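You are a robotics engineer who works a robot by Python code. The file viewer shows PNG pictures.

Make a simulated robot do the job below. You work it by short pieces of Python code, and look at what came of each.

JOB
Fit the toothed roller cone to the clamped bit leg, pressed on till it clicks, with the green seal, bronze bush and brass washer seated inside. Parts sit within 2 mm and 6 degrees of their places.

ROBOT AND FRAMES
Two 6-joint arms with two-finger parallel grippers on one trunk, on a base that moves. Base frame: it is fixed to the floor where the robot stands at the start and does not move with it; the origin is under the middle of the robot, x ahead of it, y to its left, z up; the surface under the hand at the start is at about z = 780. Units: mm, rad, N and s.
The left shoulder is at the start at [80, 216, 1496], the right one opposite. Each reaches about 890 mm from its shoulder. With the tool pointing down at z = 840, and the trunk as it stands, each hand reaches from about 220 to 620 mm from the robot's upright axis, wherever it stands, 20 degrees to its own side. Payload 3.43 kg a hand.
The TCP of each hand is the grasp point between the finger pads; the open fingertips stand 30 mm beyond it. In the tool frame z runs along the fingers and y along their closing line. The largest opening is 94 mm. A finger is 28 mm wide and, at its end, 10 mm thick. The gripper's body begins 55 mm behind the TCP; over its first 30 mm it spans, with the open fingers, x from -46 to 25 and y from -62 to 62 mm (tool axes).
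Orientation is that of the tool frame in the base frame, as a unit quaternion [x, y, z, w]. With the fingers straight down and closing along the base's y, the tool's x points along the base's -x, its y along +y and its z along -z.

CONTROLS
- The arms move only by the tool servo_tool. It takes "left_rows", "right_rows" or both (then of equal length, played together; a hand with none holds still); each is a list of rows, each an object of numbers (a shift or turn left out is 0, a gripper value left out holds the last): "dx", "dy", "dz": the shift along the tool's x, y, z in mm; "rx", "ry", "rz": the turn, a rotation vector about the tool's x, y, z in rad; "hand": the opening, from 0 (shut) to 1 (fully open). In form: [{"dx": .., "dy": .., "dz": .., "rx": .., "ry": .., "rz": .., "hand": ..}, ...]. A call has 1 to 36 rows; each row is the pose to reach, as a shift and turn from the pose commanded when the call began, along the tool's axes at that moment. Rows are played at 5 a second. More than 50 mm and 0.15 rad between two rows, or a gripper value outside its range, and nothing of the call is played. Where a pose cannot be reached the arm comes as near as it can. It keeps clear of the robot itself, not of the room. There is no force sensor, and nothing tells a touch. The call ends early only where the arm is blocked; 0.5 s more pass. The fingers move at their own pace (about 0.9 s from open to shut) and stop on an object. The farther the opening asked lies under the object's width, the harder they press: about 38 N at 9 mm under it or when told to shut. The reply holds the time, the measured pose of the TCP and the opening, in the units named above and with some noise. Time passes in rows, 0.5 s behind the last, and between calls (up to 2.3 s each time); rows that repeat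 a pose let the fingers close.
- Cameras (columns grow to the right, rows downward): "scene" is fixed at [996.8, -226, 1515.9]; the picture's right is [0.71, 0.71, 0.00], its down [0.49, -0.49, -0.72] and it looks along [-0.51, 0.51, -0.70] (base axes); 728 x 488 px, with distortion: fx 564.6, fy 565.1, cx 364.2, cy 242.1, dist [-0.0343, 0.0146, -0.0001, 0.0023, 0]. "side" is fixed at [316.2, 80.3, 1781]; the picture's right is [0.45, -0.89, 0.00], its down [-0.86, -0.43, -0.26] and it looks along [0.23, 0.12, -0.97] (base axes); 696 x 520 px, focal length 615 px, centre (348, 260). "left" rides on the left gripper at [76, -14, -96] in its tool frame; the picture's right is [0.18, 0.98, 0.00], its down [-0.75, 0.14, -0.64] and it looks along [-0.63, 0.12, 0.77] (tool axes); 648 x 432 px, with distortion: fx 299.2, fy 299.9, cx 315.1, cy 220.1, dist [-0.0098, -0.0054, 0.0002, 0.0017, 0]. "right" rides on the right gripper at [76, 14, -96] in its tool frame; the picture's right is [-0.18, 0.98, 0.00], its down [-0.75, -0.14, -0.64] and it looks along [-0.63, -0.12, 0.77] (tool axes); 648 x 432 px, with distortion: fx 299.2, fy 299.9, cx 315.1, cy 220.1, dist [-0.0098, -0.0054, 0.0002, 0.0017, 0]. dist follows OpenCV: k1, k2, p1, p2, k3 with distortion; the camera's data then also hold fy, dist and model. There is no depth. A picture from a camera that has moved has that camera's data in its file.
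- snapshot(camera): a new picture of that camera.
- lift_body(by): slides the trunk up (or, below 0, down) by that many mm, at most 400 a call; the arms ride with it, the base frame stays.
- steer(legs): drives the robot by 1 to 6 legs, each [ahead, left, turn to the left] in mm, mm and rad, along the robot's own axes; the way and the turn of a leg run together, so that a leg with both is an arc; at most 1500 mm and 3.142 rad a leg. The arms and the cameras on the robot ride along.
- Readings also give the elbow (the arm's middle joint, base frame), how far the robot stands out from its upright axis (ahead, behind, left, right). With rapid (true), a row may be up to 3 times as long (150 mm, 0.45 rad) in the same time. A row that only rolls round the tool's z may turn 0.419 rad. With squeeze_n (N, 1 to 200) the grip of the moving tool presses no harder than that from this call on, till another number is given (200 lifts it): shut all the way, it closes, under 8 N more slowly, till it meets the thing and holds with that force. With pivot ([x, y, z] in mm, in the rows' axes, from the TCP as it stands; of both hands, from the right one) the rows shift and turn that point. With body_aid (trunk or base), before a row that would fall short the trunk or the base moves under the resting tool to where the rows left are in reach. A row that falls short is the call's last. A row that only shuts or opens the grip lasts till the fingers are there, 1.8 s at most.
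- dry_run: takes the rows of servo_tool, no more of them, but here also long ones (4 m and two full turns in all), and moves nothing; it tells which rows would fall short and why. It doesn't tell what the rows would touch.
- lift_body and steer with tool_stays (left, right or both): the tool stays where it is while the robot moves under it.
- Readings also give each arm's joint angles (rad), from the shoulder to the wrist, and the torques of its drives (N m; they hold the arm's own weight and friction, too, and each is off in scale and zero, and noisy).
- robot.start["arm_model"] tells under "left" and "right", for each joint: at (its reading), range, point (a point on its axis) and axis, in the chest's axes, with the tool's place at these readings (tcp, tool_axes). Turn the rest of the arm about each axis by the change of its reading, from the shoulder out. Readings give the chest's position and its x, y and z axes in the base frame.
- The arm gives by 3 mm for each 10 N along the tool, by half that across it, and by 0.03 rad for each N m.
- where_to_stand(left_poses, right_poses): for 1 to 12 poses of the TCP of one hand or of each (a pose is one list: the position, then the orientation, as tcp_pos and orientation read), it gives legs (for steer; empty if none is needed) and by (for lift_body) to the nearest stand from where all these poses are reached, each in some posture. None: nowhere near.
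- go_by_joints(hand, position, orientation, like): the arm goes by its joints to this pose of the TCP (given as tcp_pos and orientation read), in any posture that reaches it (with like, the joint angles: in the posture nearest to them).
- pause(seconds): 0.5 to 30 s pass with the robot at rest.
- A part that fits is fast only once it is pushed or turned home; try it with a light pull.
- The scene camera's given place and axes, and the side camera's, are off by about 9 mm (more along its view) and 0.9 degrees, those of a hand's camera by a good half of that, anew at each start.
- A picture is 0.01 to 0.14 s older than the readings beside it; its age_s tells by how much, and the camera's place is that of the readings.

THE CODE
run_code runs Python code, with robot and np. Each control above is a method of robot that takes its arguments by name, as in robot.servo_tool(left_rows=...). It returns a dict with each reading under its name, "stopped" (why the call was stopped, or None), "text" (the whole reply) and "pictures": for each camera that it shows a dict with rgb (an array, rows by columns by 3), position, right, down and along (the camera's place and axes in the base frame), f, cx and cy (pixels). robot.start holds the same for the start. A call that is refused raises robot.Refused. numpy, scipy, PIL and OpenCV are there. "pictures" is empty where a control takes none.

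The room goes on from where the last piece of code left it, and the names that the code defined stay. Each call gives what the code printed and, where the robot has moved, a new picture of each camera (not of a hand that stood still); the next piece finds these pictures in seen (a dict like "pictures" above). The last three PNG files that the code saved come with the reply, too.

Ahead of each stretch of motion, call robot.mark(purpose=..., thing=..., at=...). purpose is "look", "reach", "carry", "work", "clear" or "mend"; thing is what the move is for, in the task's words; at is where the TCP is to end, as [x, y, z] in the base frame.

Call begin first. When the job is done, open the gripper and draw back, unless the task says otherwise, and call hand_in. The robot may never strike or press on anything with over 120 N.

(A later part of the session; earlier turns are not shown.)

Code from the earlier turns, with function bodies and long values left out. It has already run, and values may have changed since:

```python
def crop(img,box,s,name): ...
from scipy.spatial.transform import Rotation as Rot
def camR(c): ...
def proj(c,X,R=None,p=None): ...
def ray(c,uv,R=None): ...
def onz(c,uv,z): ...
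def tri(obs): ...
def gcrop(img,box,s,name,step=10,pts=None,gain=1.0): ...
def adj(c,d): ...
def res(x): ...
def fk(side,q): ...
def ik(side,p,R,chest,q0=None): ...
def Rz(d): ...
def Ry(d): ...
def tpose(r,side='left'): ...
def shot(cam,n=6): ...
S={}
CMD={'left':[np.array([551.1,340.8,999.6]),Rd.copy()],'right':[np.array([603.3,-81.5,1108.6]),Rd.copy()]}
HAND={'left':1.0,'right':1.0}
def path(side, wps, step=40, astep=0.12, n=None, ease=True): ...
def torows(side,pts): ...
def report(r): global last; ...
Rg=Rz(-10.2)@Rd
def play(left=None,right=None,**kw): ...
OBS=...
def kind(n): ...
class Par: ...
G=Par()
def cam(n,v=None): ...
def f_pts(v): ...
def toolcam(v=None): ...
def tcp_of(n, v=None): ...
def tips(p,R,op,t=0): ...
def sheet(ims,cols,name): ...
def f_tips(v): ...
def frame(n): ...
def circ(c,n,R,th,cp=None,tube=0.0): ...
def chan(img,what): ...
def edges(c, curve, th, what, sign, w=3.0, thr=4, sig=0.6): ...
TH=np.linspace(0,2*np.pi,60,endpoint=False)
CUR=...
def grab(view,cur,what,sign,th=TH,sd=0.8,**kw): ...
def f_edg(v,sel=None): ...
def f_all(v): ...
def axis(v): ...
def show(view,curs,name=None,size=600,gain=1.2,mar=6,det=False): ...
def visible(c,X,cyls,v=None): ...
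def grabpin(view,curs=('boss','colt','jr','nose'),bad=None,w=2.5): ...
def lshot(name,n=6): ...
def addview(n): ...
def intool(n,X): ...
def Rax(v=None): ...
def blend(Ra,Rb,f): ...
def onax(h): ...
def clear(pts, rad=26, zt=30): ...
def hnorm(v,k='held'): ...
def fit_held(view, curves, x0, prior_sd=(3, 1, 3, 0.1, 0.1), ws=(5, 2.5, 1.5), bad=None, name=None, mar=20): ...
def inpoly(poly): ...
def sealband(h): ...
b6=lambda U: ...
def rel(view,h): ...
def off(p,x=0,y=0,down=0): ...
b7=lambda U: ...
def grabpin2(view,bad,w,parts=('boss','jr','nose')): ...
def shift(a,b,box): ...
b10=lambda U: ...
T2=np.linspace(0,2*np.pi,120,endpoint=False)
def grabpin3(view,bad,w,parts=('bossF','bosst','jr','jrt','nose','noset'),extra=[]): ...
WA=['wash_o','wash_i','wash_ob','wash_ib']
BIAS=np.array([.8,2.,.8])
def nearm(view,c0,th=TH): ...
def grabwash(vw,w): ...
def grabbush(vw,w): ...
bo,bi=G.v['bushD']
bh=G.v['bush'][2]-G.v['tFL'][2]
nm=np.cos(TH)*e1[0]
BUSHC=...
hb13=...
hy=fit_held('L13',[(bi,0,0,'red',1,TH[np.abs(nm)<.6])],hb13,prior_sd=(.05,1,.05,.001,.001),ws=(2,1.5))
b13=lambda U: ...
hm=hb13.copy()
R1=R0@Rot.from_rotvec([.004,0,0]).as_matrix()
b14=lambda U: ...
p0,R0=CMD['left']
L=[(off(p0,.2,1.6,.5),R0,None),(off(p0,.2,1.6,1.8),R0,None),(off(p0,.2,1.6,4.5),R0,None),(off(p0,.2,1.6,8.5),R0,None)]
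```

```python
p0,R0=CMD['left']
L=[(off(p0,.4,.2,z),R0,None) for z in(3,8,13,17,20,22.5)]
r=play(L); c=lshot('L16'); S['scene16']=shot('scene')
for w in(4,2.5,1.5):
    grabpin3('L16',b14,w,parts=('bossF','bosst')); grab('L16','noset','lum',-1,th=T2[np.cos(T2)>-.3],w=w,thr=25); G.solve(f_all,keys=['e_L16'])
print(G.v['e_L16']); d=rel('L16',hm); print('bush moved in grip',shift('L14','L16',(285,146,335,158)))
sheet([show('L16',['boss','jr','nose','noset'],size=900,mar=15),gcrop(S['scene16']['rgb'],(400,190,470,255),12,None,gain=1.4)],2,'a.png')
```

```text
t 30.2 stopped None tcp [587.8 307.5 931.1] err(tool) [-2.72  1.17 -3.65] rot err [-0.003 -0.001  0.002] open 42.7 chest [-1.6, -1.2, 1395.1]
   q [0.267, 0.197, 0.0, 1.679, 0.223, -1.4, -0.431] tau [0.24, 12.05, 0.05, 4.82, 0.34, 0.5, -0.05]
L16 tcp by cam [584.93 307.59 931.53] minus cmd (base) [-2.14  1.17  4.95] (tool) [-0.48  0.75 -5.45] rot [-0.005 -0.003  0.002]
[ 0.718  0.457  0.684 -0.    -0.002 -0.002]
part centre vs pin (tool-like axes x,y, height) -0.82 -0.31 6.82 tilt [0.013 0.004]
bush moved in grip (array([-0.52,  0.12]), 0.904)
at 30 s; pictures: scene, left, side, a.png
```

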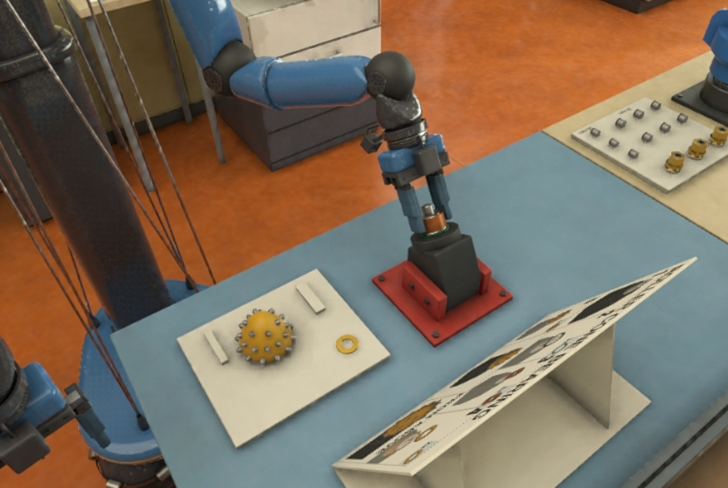

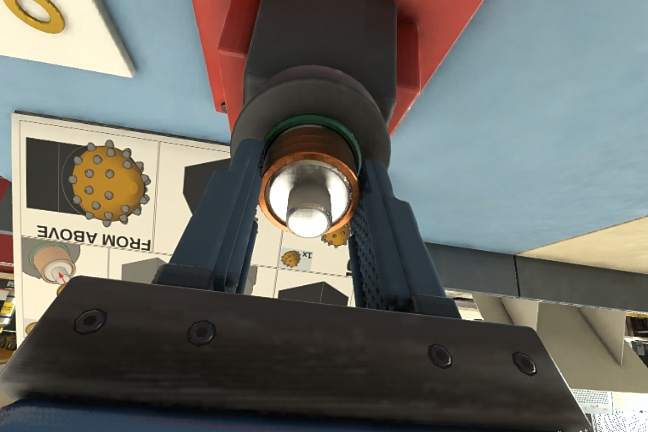

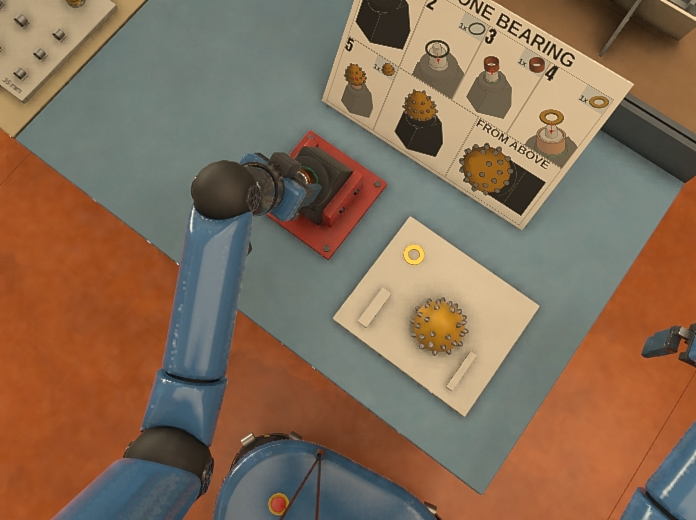

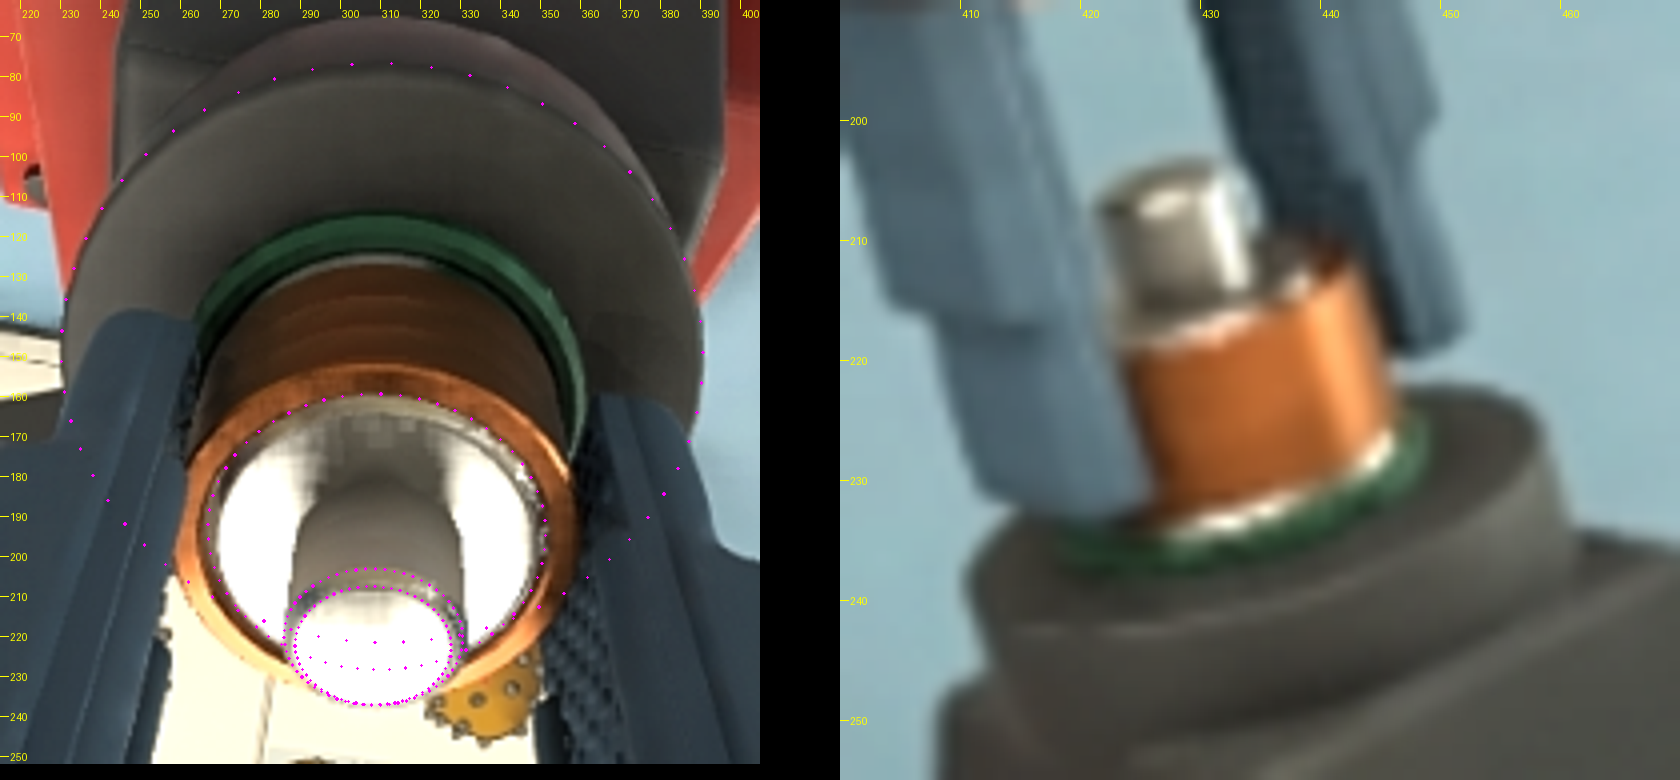

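```python
p0,R0=CMD['left']
robot.mark(purpose='clear',thing='bronze bush',at=onax(90).tolist())
pa=off(p0,0,0,-3)
L=[(pa,R0,HAND['left']),(pa,R0,56/94),(off(pa,0,0,-6),R0,56/94),(off(pa,0,0,-20),R0,56/94),(off(pa,0,0,-37),R0,56/94),(off(pa,0,0,-47),R0,56/94)]
r=play(L); c=lshot('L17')
p0,R0=CMD['left']; W=G.v['washer']
L=path('left',[([563,235,975],blend(R0,Rg,.3),None),([596,122,905],blend(R0,Rg,.92),None),(np.r_[W[:2],852]-BIAS*[.6,.7,1],Rg,50/94)],step=36)
print(len(L),clear(L))
robot.mark(purpose='reach',thing='brass washer',at=[W[0],W[1],820])
r=play(L); c=lshot('L18'); S['scene18']=shot('scene')
sheet([gcrop(S['L17']['rgb'],(240,45,385,195),6,None,gain=1.2),show('L18',WA,size=800,mar=20,gain=1),gcrop(S['scene18']['rgb'],(400,190,470,255),10,None,gain=1.4)],3,'a.png')
```

```text
t 32.8 stopped None tcp [563.8 313.  972.4] err(tool) [-1.99  2.38 -1.72] rot err [-0.003 -0.001  0.002] open 55.9 chest [-0.4, -0.2, 1395.0]
   q [0.295, 0.169, 0.0, 1.852, 0.232, -1.545, -0.424] tau [0.71, 12.09, 0.17, 6.54, 0.16, 0.4, -0.04]
L17 tcp by cam [562.97 312.75 972.74] minus cmd (base) [0.44 1.95 2.81] (tool) [-1.49  1.99 -2.4 ] rot [-0.005 -0.004  0.001]
10 [(17, 58), (6, 56), (33, 53), (62, 44), (93, 23), (120, -4), (139, -30), (149, -53), (155, -76), (158, -94)]
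t 35.5 stopped None tcp [605.9 107.2 853.3] err(tool) [ 2.05  1.96 -2.1 ] rot err [ 0.     0.002 -0.002] open 49.5 chest [-0.8, -0.2, 1395.0]
   q [-0.204, 0.55, 0.0, 0.988, 0.0, -1.541, 0.028] tau [0.4, 18.19, 0.19, 6.46, -0.01, -0.07, -0.03]
L18 tcp by cam [604.11 106.89 853.65] minus cmd (base) [-3.46  1.99  2.45] (tool) [ 3.76  1.34 -2.45] rot [-0.001  0.001 -0.005]
at 35 s; pictures: scene, left, side
```

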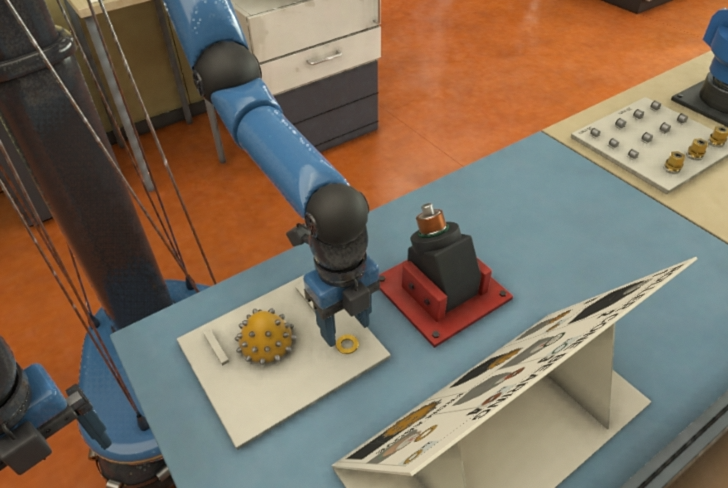

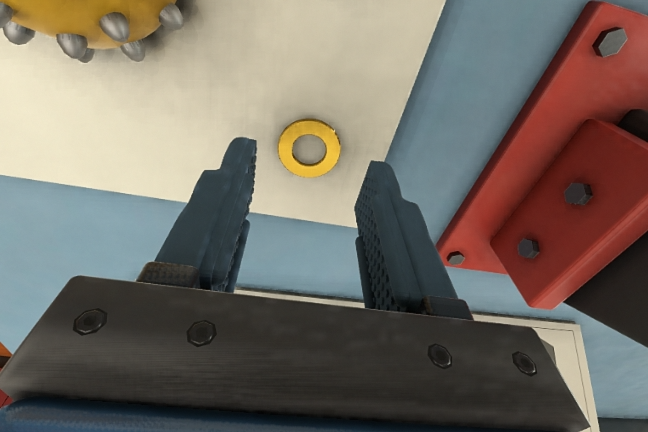

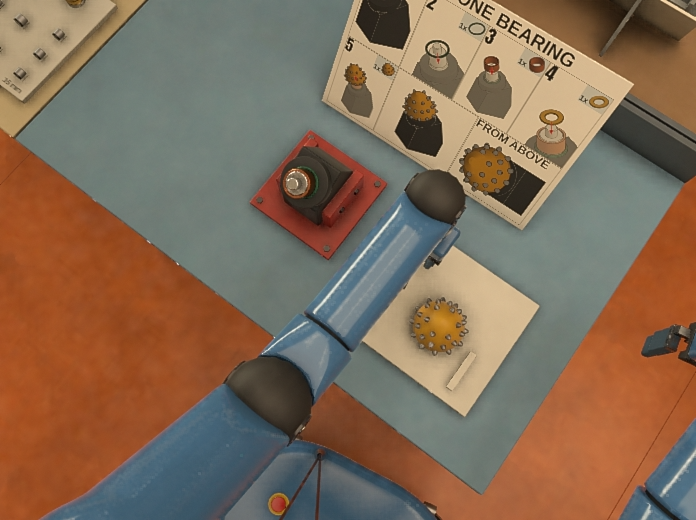

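```python
print(proj(cam('L18'),[G.v['bNR'],G.v['bFR']]))
for w in(4,2,1.5):
    grabwash('L18',w); G.solve(f_all,keys=['e_L18'])
gcrop(S['L18']['rgb'],(430,10,648,280),4,'b.png',pts=proj(cam('L18'),[G.v['bNR'],G.v['bFR']]))
print(G.v['e_L18'],intool('L18',G.v['washer']),tcp_of('L18')[0]-CMD['left'][0])
sheet([gcrop(S['L17']['rgb'],(240,45,385,195),5,None,gain=1.2),show('L18',WA,size=800,mar=20,gain=1)],2,'a.png')
gcrop(S['scene18']['rgb'],(400,190,470,255),10,'c.png',gain=1.4)
```

```text
[[612.551  45.299]
 [456.941 260.841]]
[-0.041  0.654  0.958 -0.001 -0.    -0.   ] [-2.809 -0.145 60.799] [-2.269  1.954  2.192]
at 35 s; pictures: b.png, a.png, c.png
```

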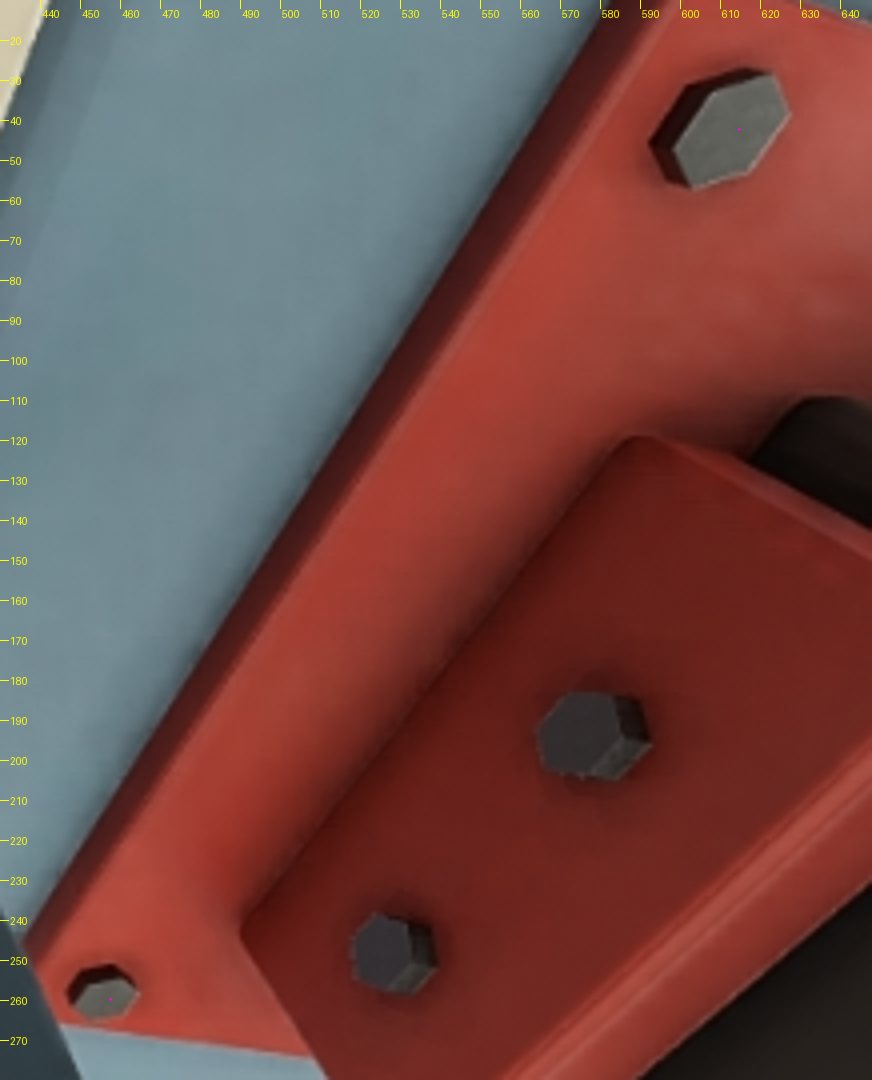

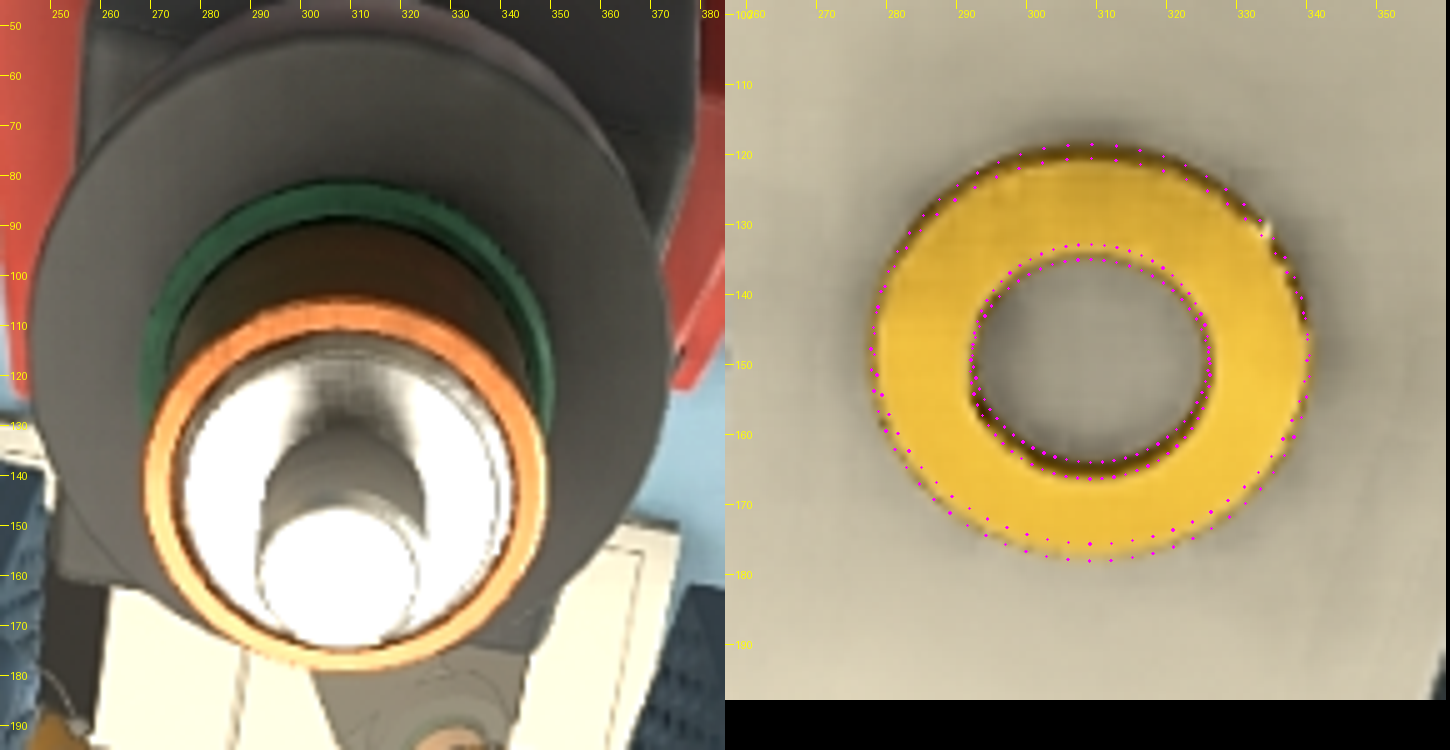

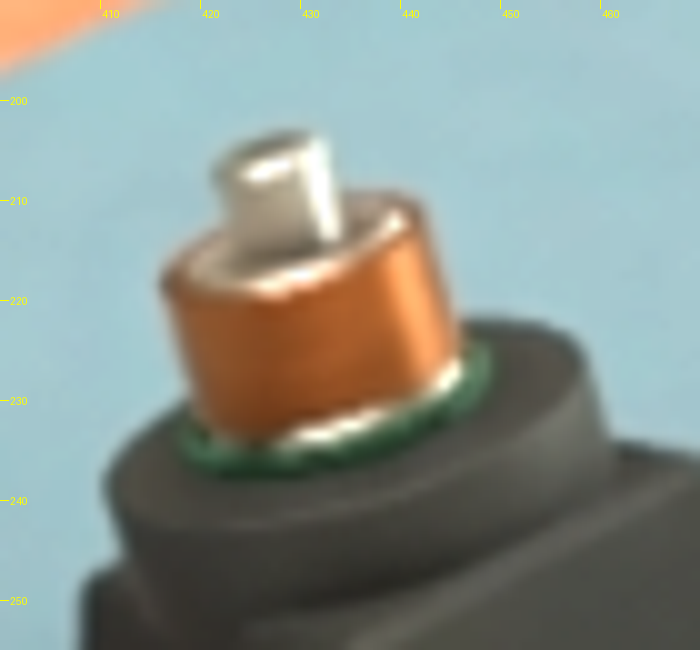

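```python
OBS['L18']=dict(bNR=(612.8,42.8),bFR=(456.8,259.6))
G.solve(f_all,keys=['e_L18']); d=intool('L18',G.v['washer']); print(d)
p0,R0=CMD['left']; pg=p0+R0@np.array([d[0]*.8,d[1],d[2]+2.7-30.5+0.3])
L=path('left',[(pg+[0,0,6],R0,45/94)],step=14)+[(pg+[0,0,2.5],R0,45/94),(pg,R0,45/94)]
r=play(L); c=lshot('L19'); S['scene19']=shot('scene')
for w in(5,2,1.5):
    grabwash('L19',w); G.solve(f_all,keys=['e_L19'])
print(G.v['e_L19'],intool('L19',G.v['washer']),tcp_of('L19')[0]-CMD['left'][0])
sheet([show('L19',WA,size=900,mar=40,gain=1.2),gcrop(S['scene19']['rgb'],(315,315,380,370),12,None,gain=1.2)],2,'a.png')
```

```text
[-3.122 -0.134 61.427]
t 38.0 stopped None tcp [611.9 107.8 819.8] err(tool) [-1.25  3.75 -2.53] rot err [ 0.     0.    -0.002] open 44.8 chest [-1.1, -0.4, 1396.0]
   q [-0.201, 0.604, 0.0, 0.787, 0.0, -1.391, 0.026] tau [0.61, 17.02, -0.48, 4.5, -0.15, 0.29, 0.04]
L19 tcp by cam [609.55 106.92 820.86] minus cmd (base) [-0.46  2.59  3.58] (tool) [ 0.91  2.47 -3.58] rot [-0.001 -0.001 -0.003]
[0.137 0.244 0.873 0.    0.    0.   ] [ 2.061 -1.172 27.732] [0.265 2.756 3.053]
at 38 s; pictures: scene, left, side, a.png
```

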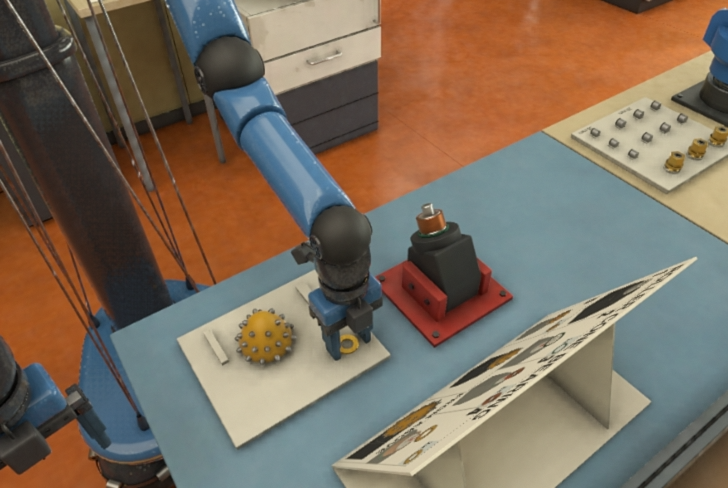

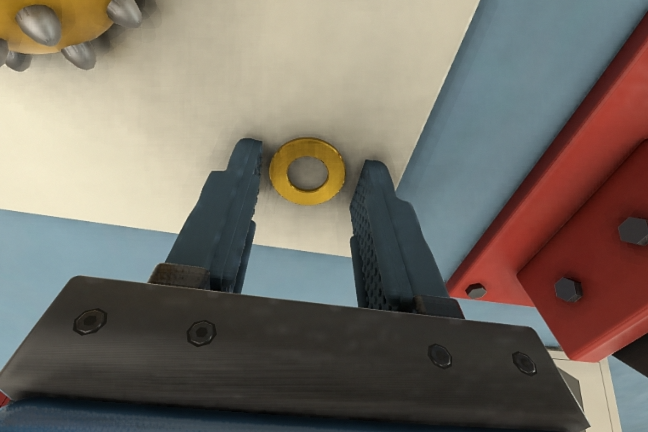

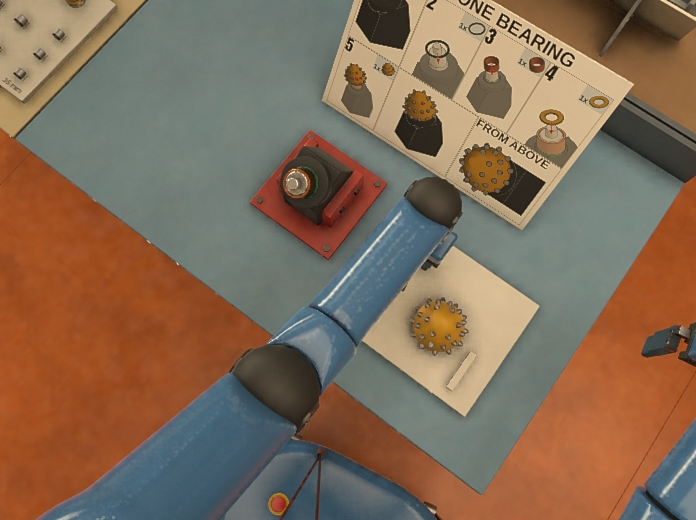

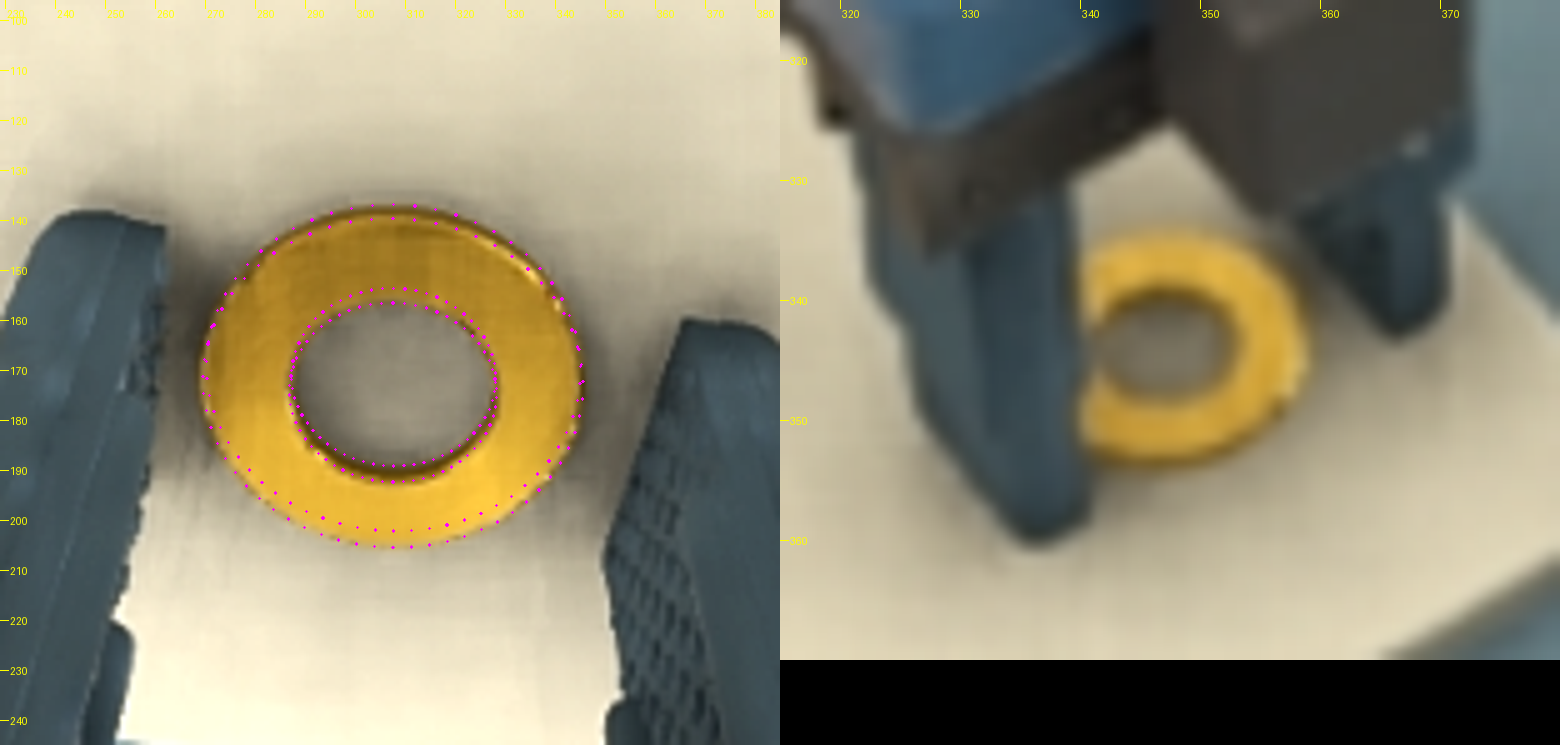

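```python
p0,R0=CMD['left']; pg=p0+R0@np.array([1.3,-.9,-1.1])
r=play([(pg,R0,HAND['left']),(pg,R0,0.0),(pg,R0,0.0)],squeeze_n=18); c=lshot('L20')
wo,wi=G.v['washD']; wt=2.6
WASHC=[(wo,0,0,'blue',1,TH[nm<-.45]),(wo,-wt,0,'blue',1,TH[nm>.45]),(wi,0,0,'blue',-1,TH[nm>.1]),(wi,-wt,0,'blue',-1,TH[nm<-.3]),(wi,0,0,'red',1,TH[nm<-.1])]
hw=fit_held('L20',WASHC,[1,0,27.7,0,0],prior_sd=(3,1,3,.05,.05),name='a.png',mar=35)
```

```text
t 39.5 stopped None tcp [608.9 106.4 818.9] err(tool) [ 0.15  2.74 -0.53] rot err [ 0.002 -0.006 -0.002] open 33.2 chest [0.3, 0.4, 1394.6]
   q [-0.204, 0.592, 0.0, 0.81, 0.0, -1.398, 0.028] tau [0.46, 16.62, 0.22, 4.46, 0.08, -0.26, -0.12]
L20 tcp by cam [610.41 106.11 821.03] minus cmd (base) [1.85 2.44 2.66] (tool) [-1.39  2.72 -2.66] rot [ 0.    -0.006 -0.004]
held [ 1.781  0.043 27.834 -0.006 -0.006] sd [0.22  0.051 0.392 0.008 0.008] n 123 rms 0.51
at 40 s; pictures: scene, left, side, a.png
```

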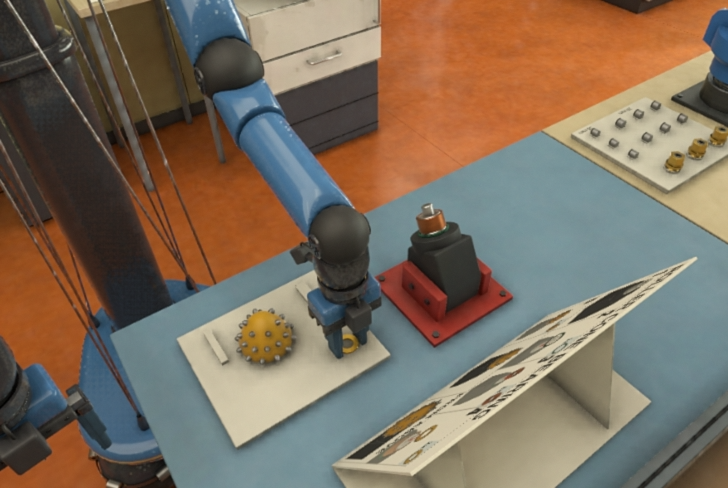

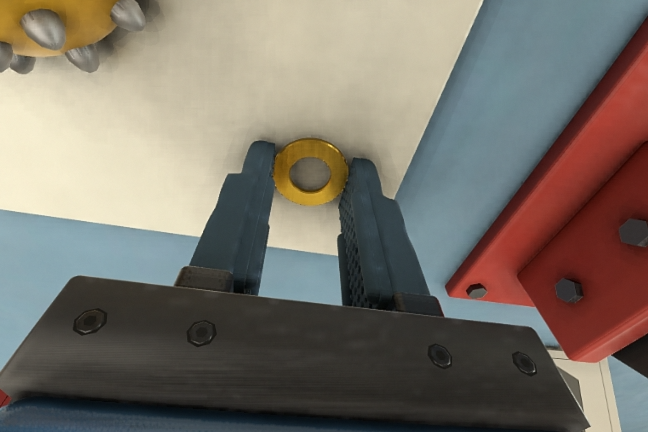

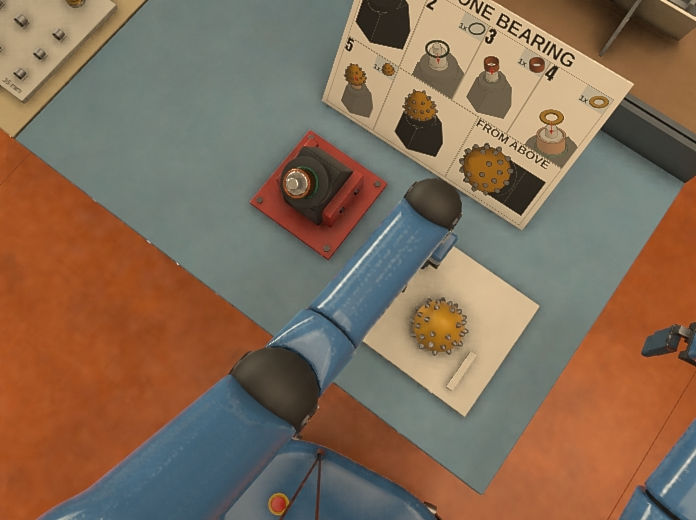

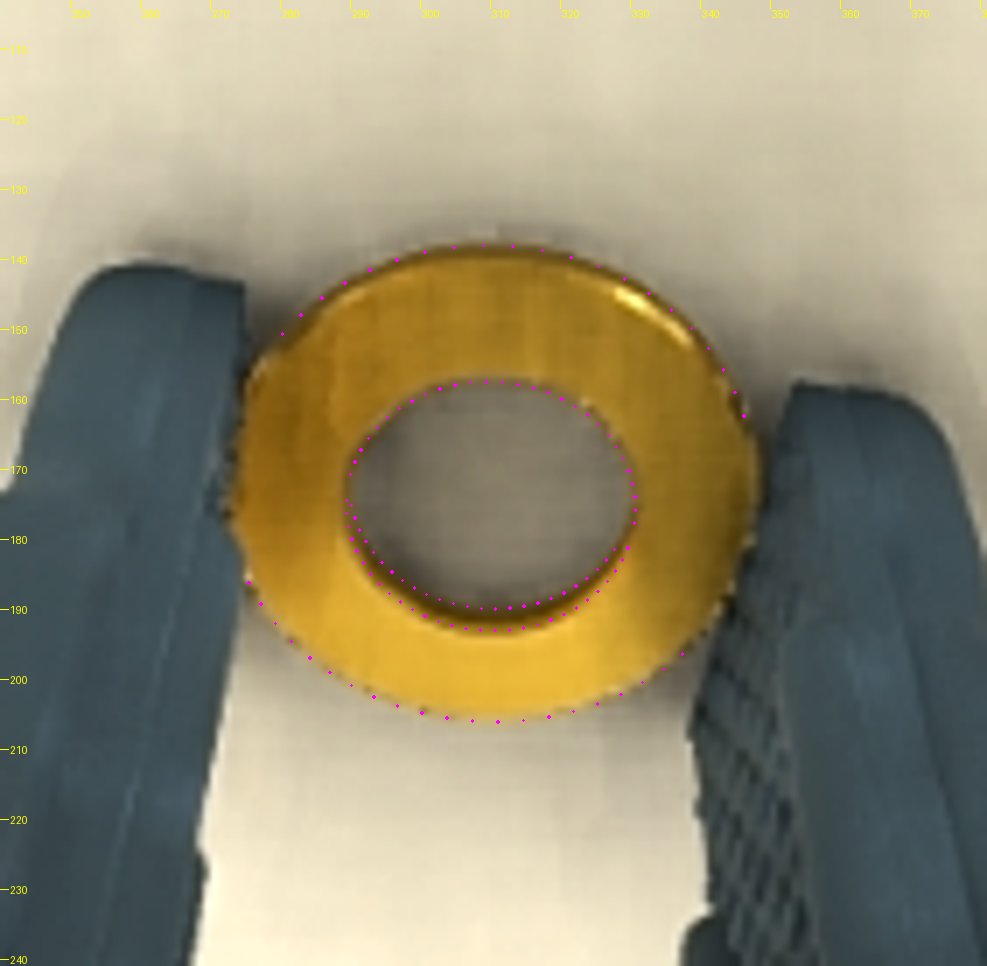

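```python
p0,R0=CMD['left']
robot.mark(purpose='carry',thing='brass washer',at=onax(62).tolist())
r=play([(p0+[0,0,z],R0,None) for z in(3,9,18)]); c=lshot('L21')
hw1=fit_held('L21',WASHC,hw,prior_sd=(3,1,3,.05,.05),name='a.png',mar=35)
```

```text
t 40.6 stopped None tcp [610.8 105.3 837.9] err(tool) [-1.91  1.99 -1.53] rot err [ 0.002 -0.004 -0.002] open 33.2 chest [0.3, 0.4, 1394.6]
   q [-0.204, 0.574, 0.0, 0.899, 0.0, -1.47, 0.03] tau [0.97, 18.86, 0.24, 5.72, -0.14, -0.17, -0.08]
L21 tcp by cam [608.93 105.62 838.15] minus cmd (base) [0.36 1.95 1.77] (tool) [-0.01  1.98 -1.77] rot [-0.001 -0.006 -0.003]
held [ 1.337 -0.025 28.189 -0.024 -0.013] sd [0.245 0.062 0.442 0.01  0.008] n 110 rms 0.63
at 41 s; pictures: scene, left, side, a.png
```

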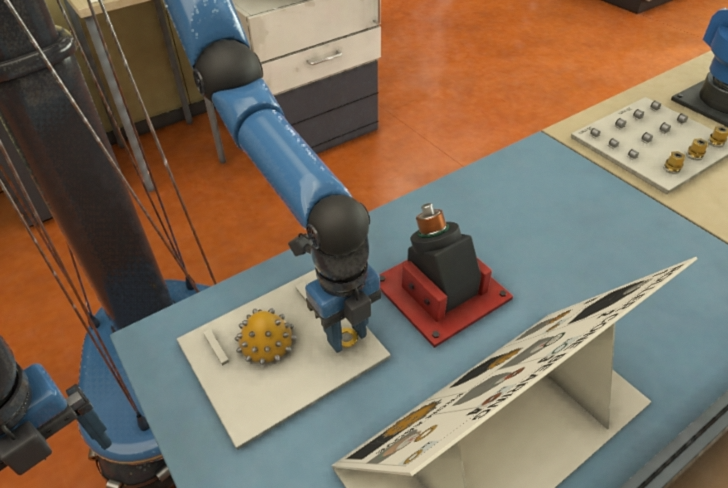

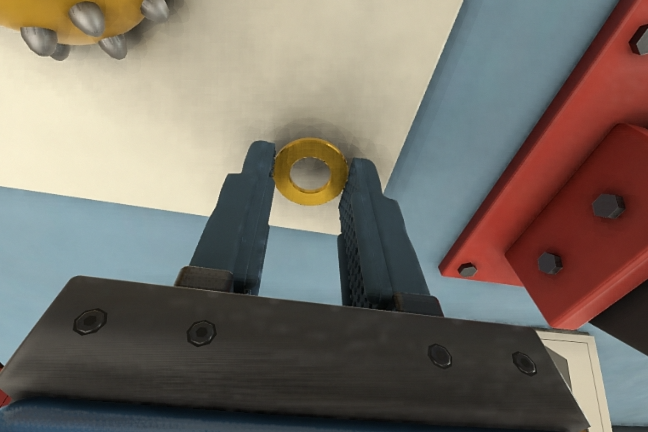

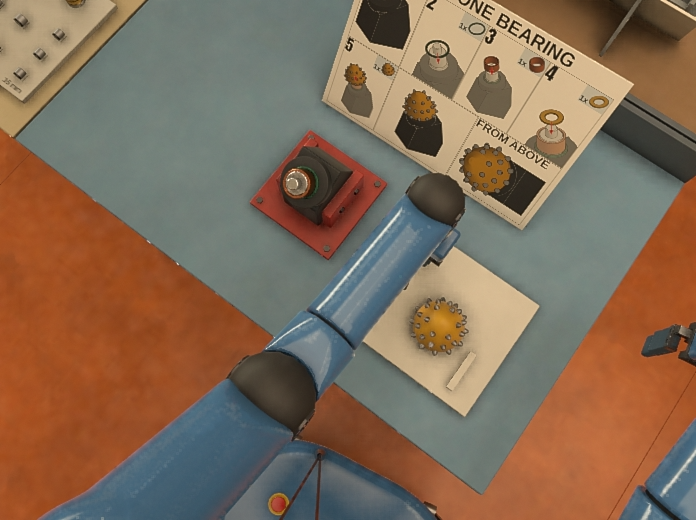

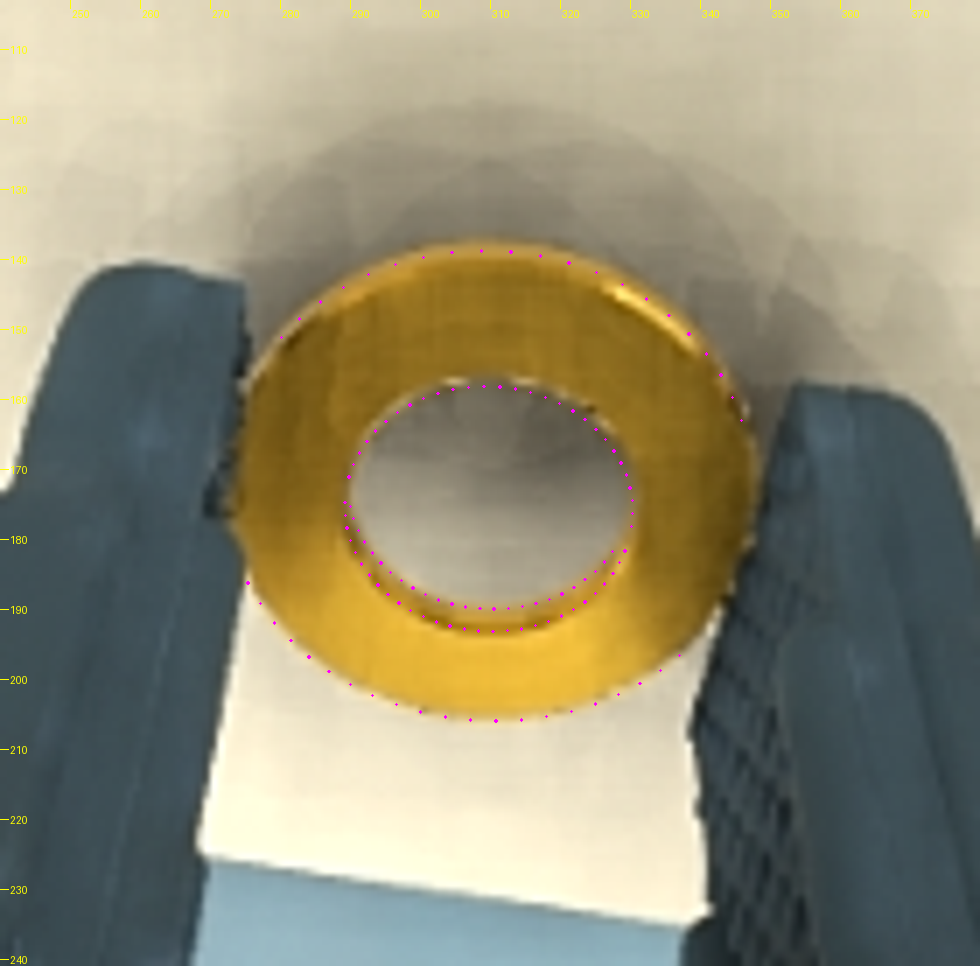

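```python
p0,R0=CMD['left']; Rc=Rax()@Rot.from_rotvec([.003,0,0]).as_matrix()
tgt=off(onax(83.5),-1.8+.4,-1.9,0)
L=path('left',[([599,120,900],blend(R0,Rc,.12),None),([566,215,965],blend(R0,Rc,.75),None),(tgt,Rc,None)],step=32)
print(len(L),clear(L))
r=play(L); c=lshot('L22')
hw2=fit_held('L22',WASHC,hw,prior_sd=(3,1,3,.05,.05),name='b.png',mar=35)
b22=lambda U:((U[:,1]>135)&(U[:,0]>272)&(U[:,0]<350))|((U[:,1]>136)&(U[:,0]<277))|(U[:,1]>154)
for w in(4,2.5,1.5):
    grabpin3('L22',b22,w,parts=('bossF','bosst')); G.solve(f_all,keys=['e_L22'])
print(G.v['e_L22']); d=rel('L22',hw)
show('L22',['boss','jr','nose','noset'],'a.png',size=1100,mar=25)
```

```text
12 [(158, -93), (154, -74), (148, -53), (139, -32), (122, -7), (98, 18), (73, 36), (48, 42), (23, 46), (0, 49), (18, 52), (25, 53)]
t 43.5 stopped None tcp [568.  311.3 965. ] err(tool) [0.06 1.91 2.4 ] rot err [-0.     0.002 -0.001] open 33.1 chest [0.4, 0.5, 1394.6]
   q [0.286, 0.176, 0.0, 1.827, 0.227, -1.532, -0.417] tau [-0.18, 12.33, -0.41, 6.85, 0.02, 0.45, 0.02]
L22 tcp by cam [567.18 310.97 966.71] minus cmd (base) [ 0.65  1.34 -0.4 ] (tool) [-0.15  1.44  0.55] rot [ 0.001  0.003 -0.003]
held [ 3.177 -0.094 25.515  0.002 -0.009] sd [0.214 0.051 0.372 0.008 0.008] n 113 rms 0.43
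[ 0.541 -0.032  0.158 -0.     0.001  0.   ]
part centre vs pin (tool-like axes x,y, height) 0.33 0.14 54.99 tilt [-0.008 -0.003]
at 43 s; pictures: scene, left, side, b.png, a.png
```

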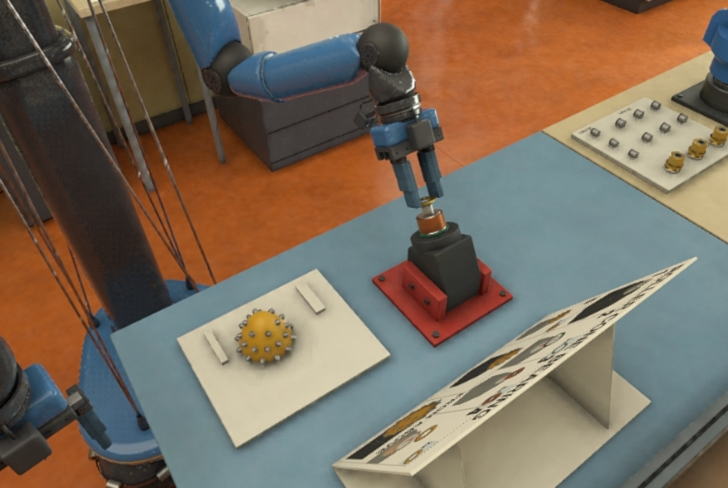

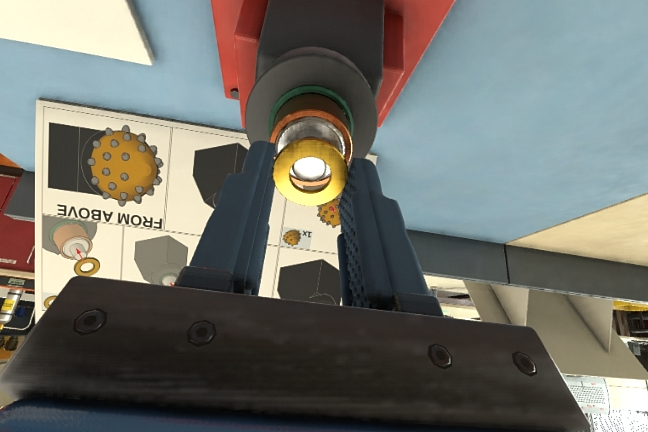

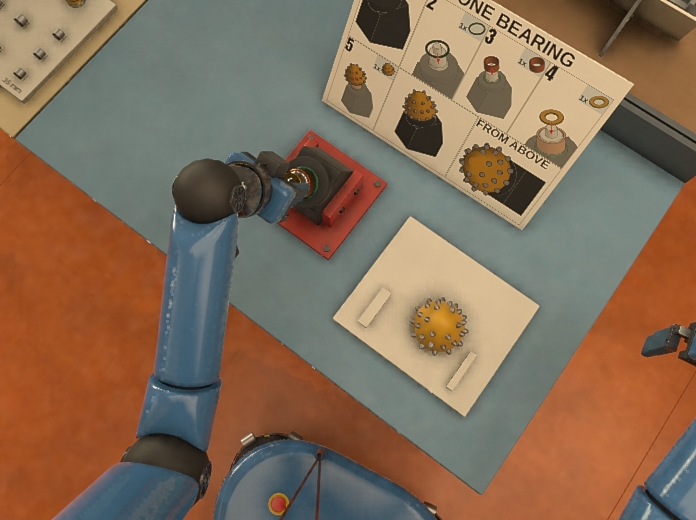

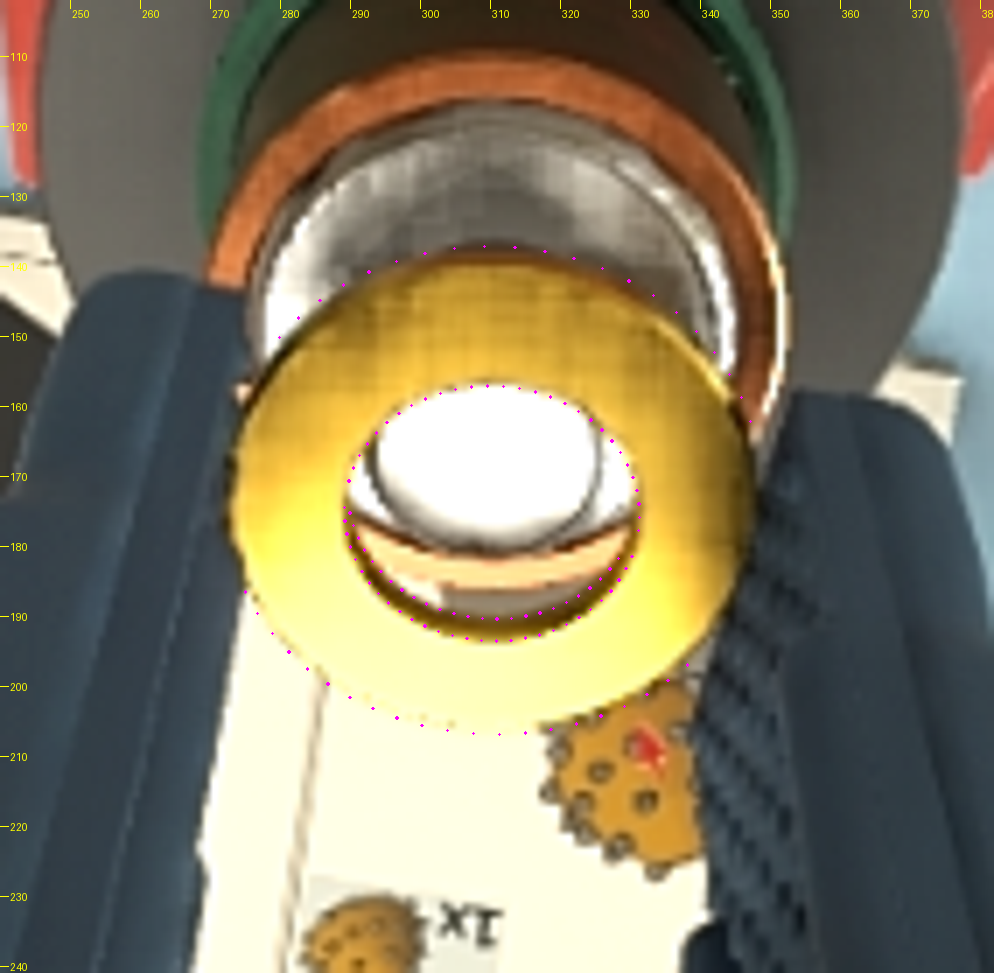

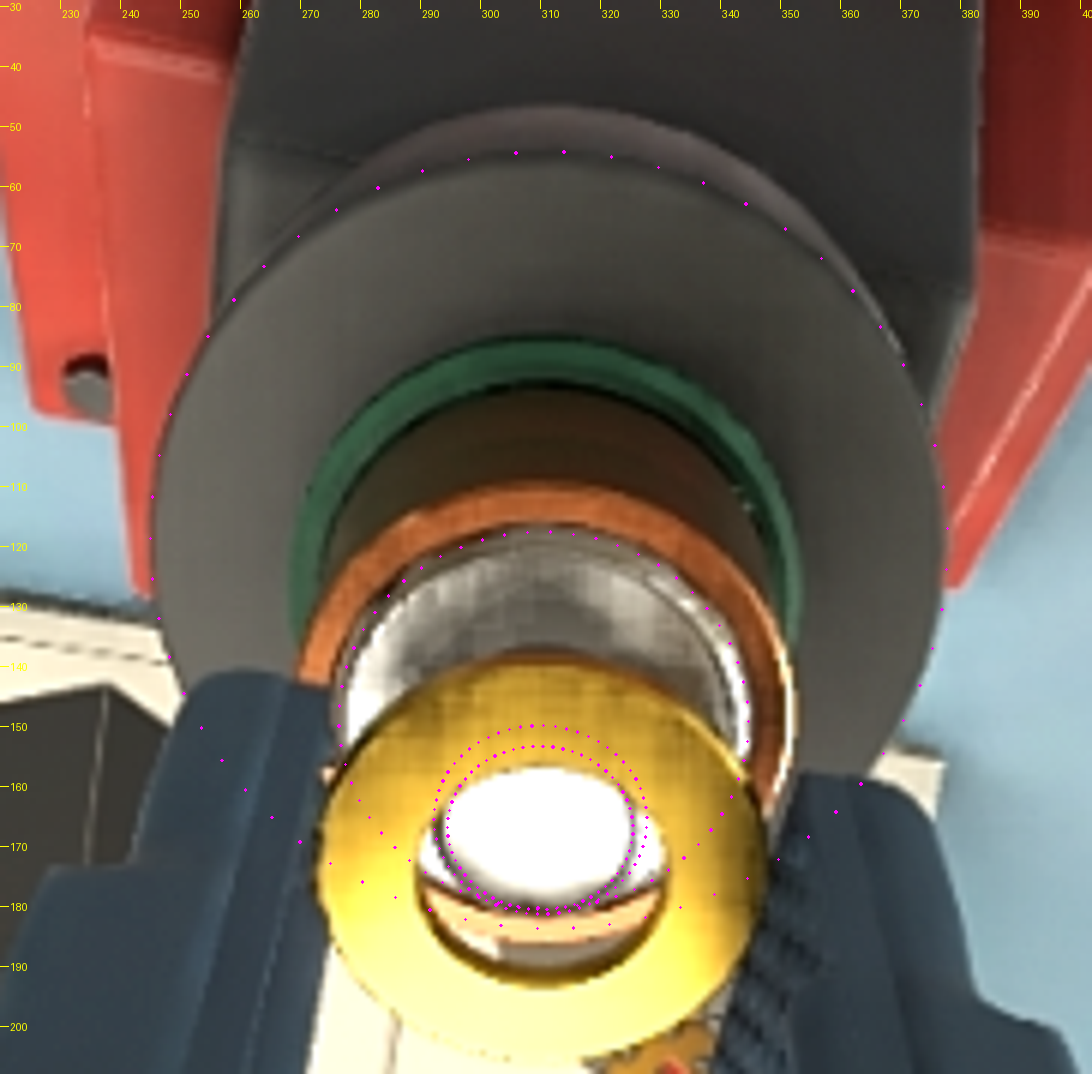

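```python
p0,R0=CMD['left']
r=play([(off(p0,-.1,0,2.3),R0,None),(off(p0,-.2,0,4.8),R0,None)]); c=lshot('L23')
for w in(4,2.5,1.5):
    grabpin3('L23',b22,w,parts=('bossF','bosst')); G.solve(f_all,keys=['e_L23'])
print(G.v['e_L23']); d=rel('L23',hw)
show('L23',['nose','noset'],'a.png',size=1000,mar=30,gain=.9)
```

```text
t 44.2 stopped None tcp [570.  310.1 965.1] err(tool) [-1.68  1.07 -1.39] rot err [-0.     0.002 -0.001] open 33.1 chest [0.5, 0.5, 1394.6]
   q [0.284, 0.182, 0.0, 1.815, 0.225, -1.524, -0.417] tau [0.29, 13.11, 0.05, 6.19, 0.08, 0.46, -0.04]
L23 tcp by cam [569.1  310.93 965.67] minus cmd (base) [0.04 1.75 2.61] (tool) [-1.07  1.72 -2.4 ] rot [-0.001  0.001 -0.003]
[ 0.186 -0.532  0.766  0.     0.     0.   ]
part centre vs pin (tool-like axes x,y, height) -0.9 0.07 52.33 tilt [-0.006 -0.005]
at 44 s; pictures: scene, side, a.png
```

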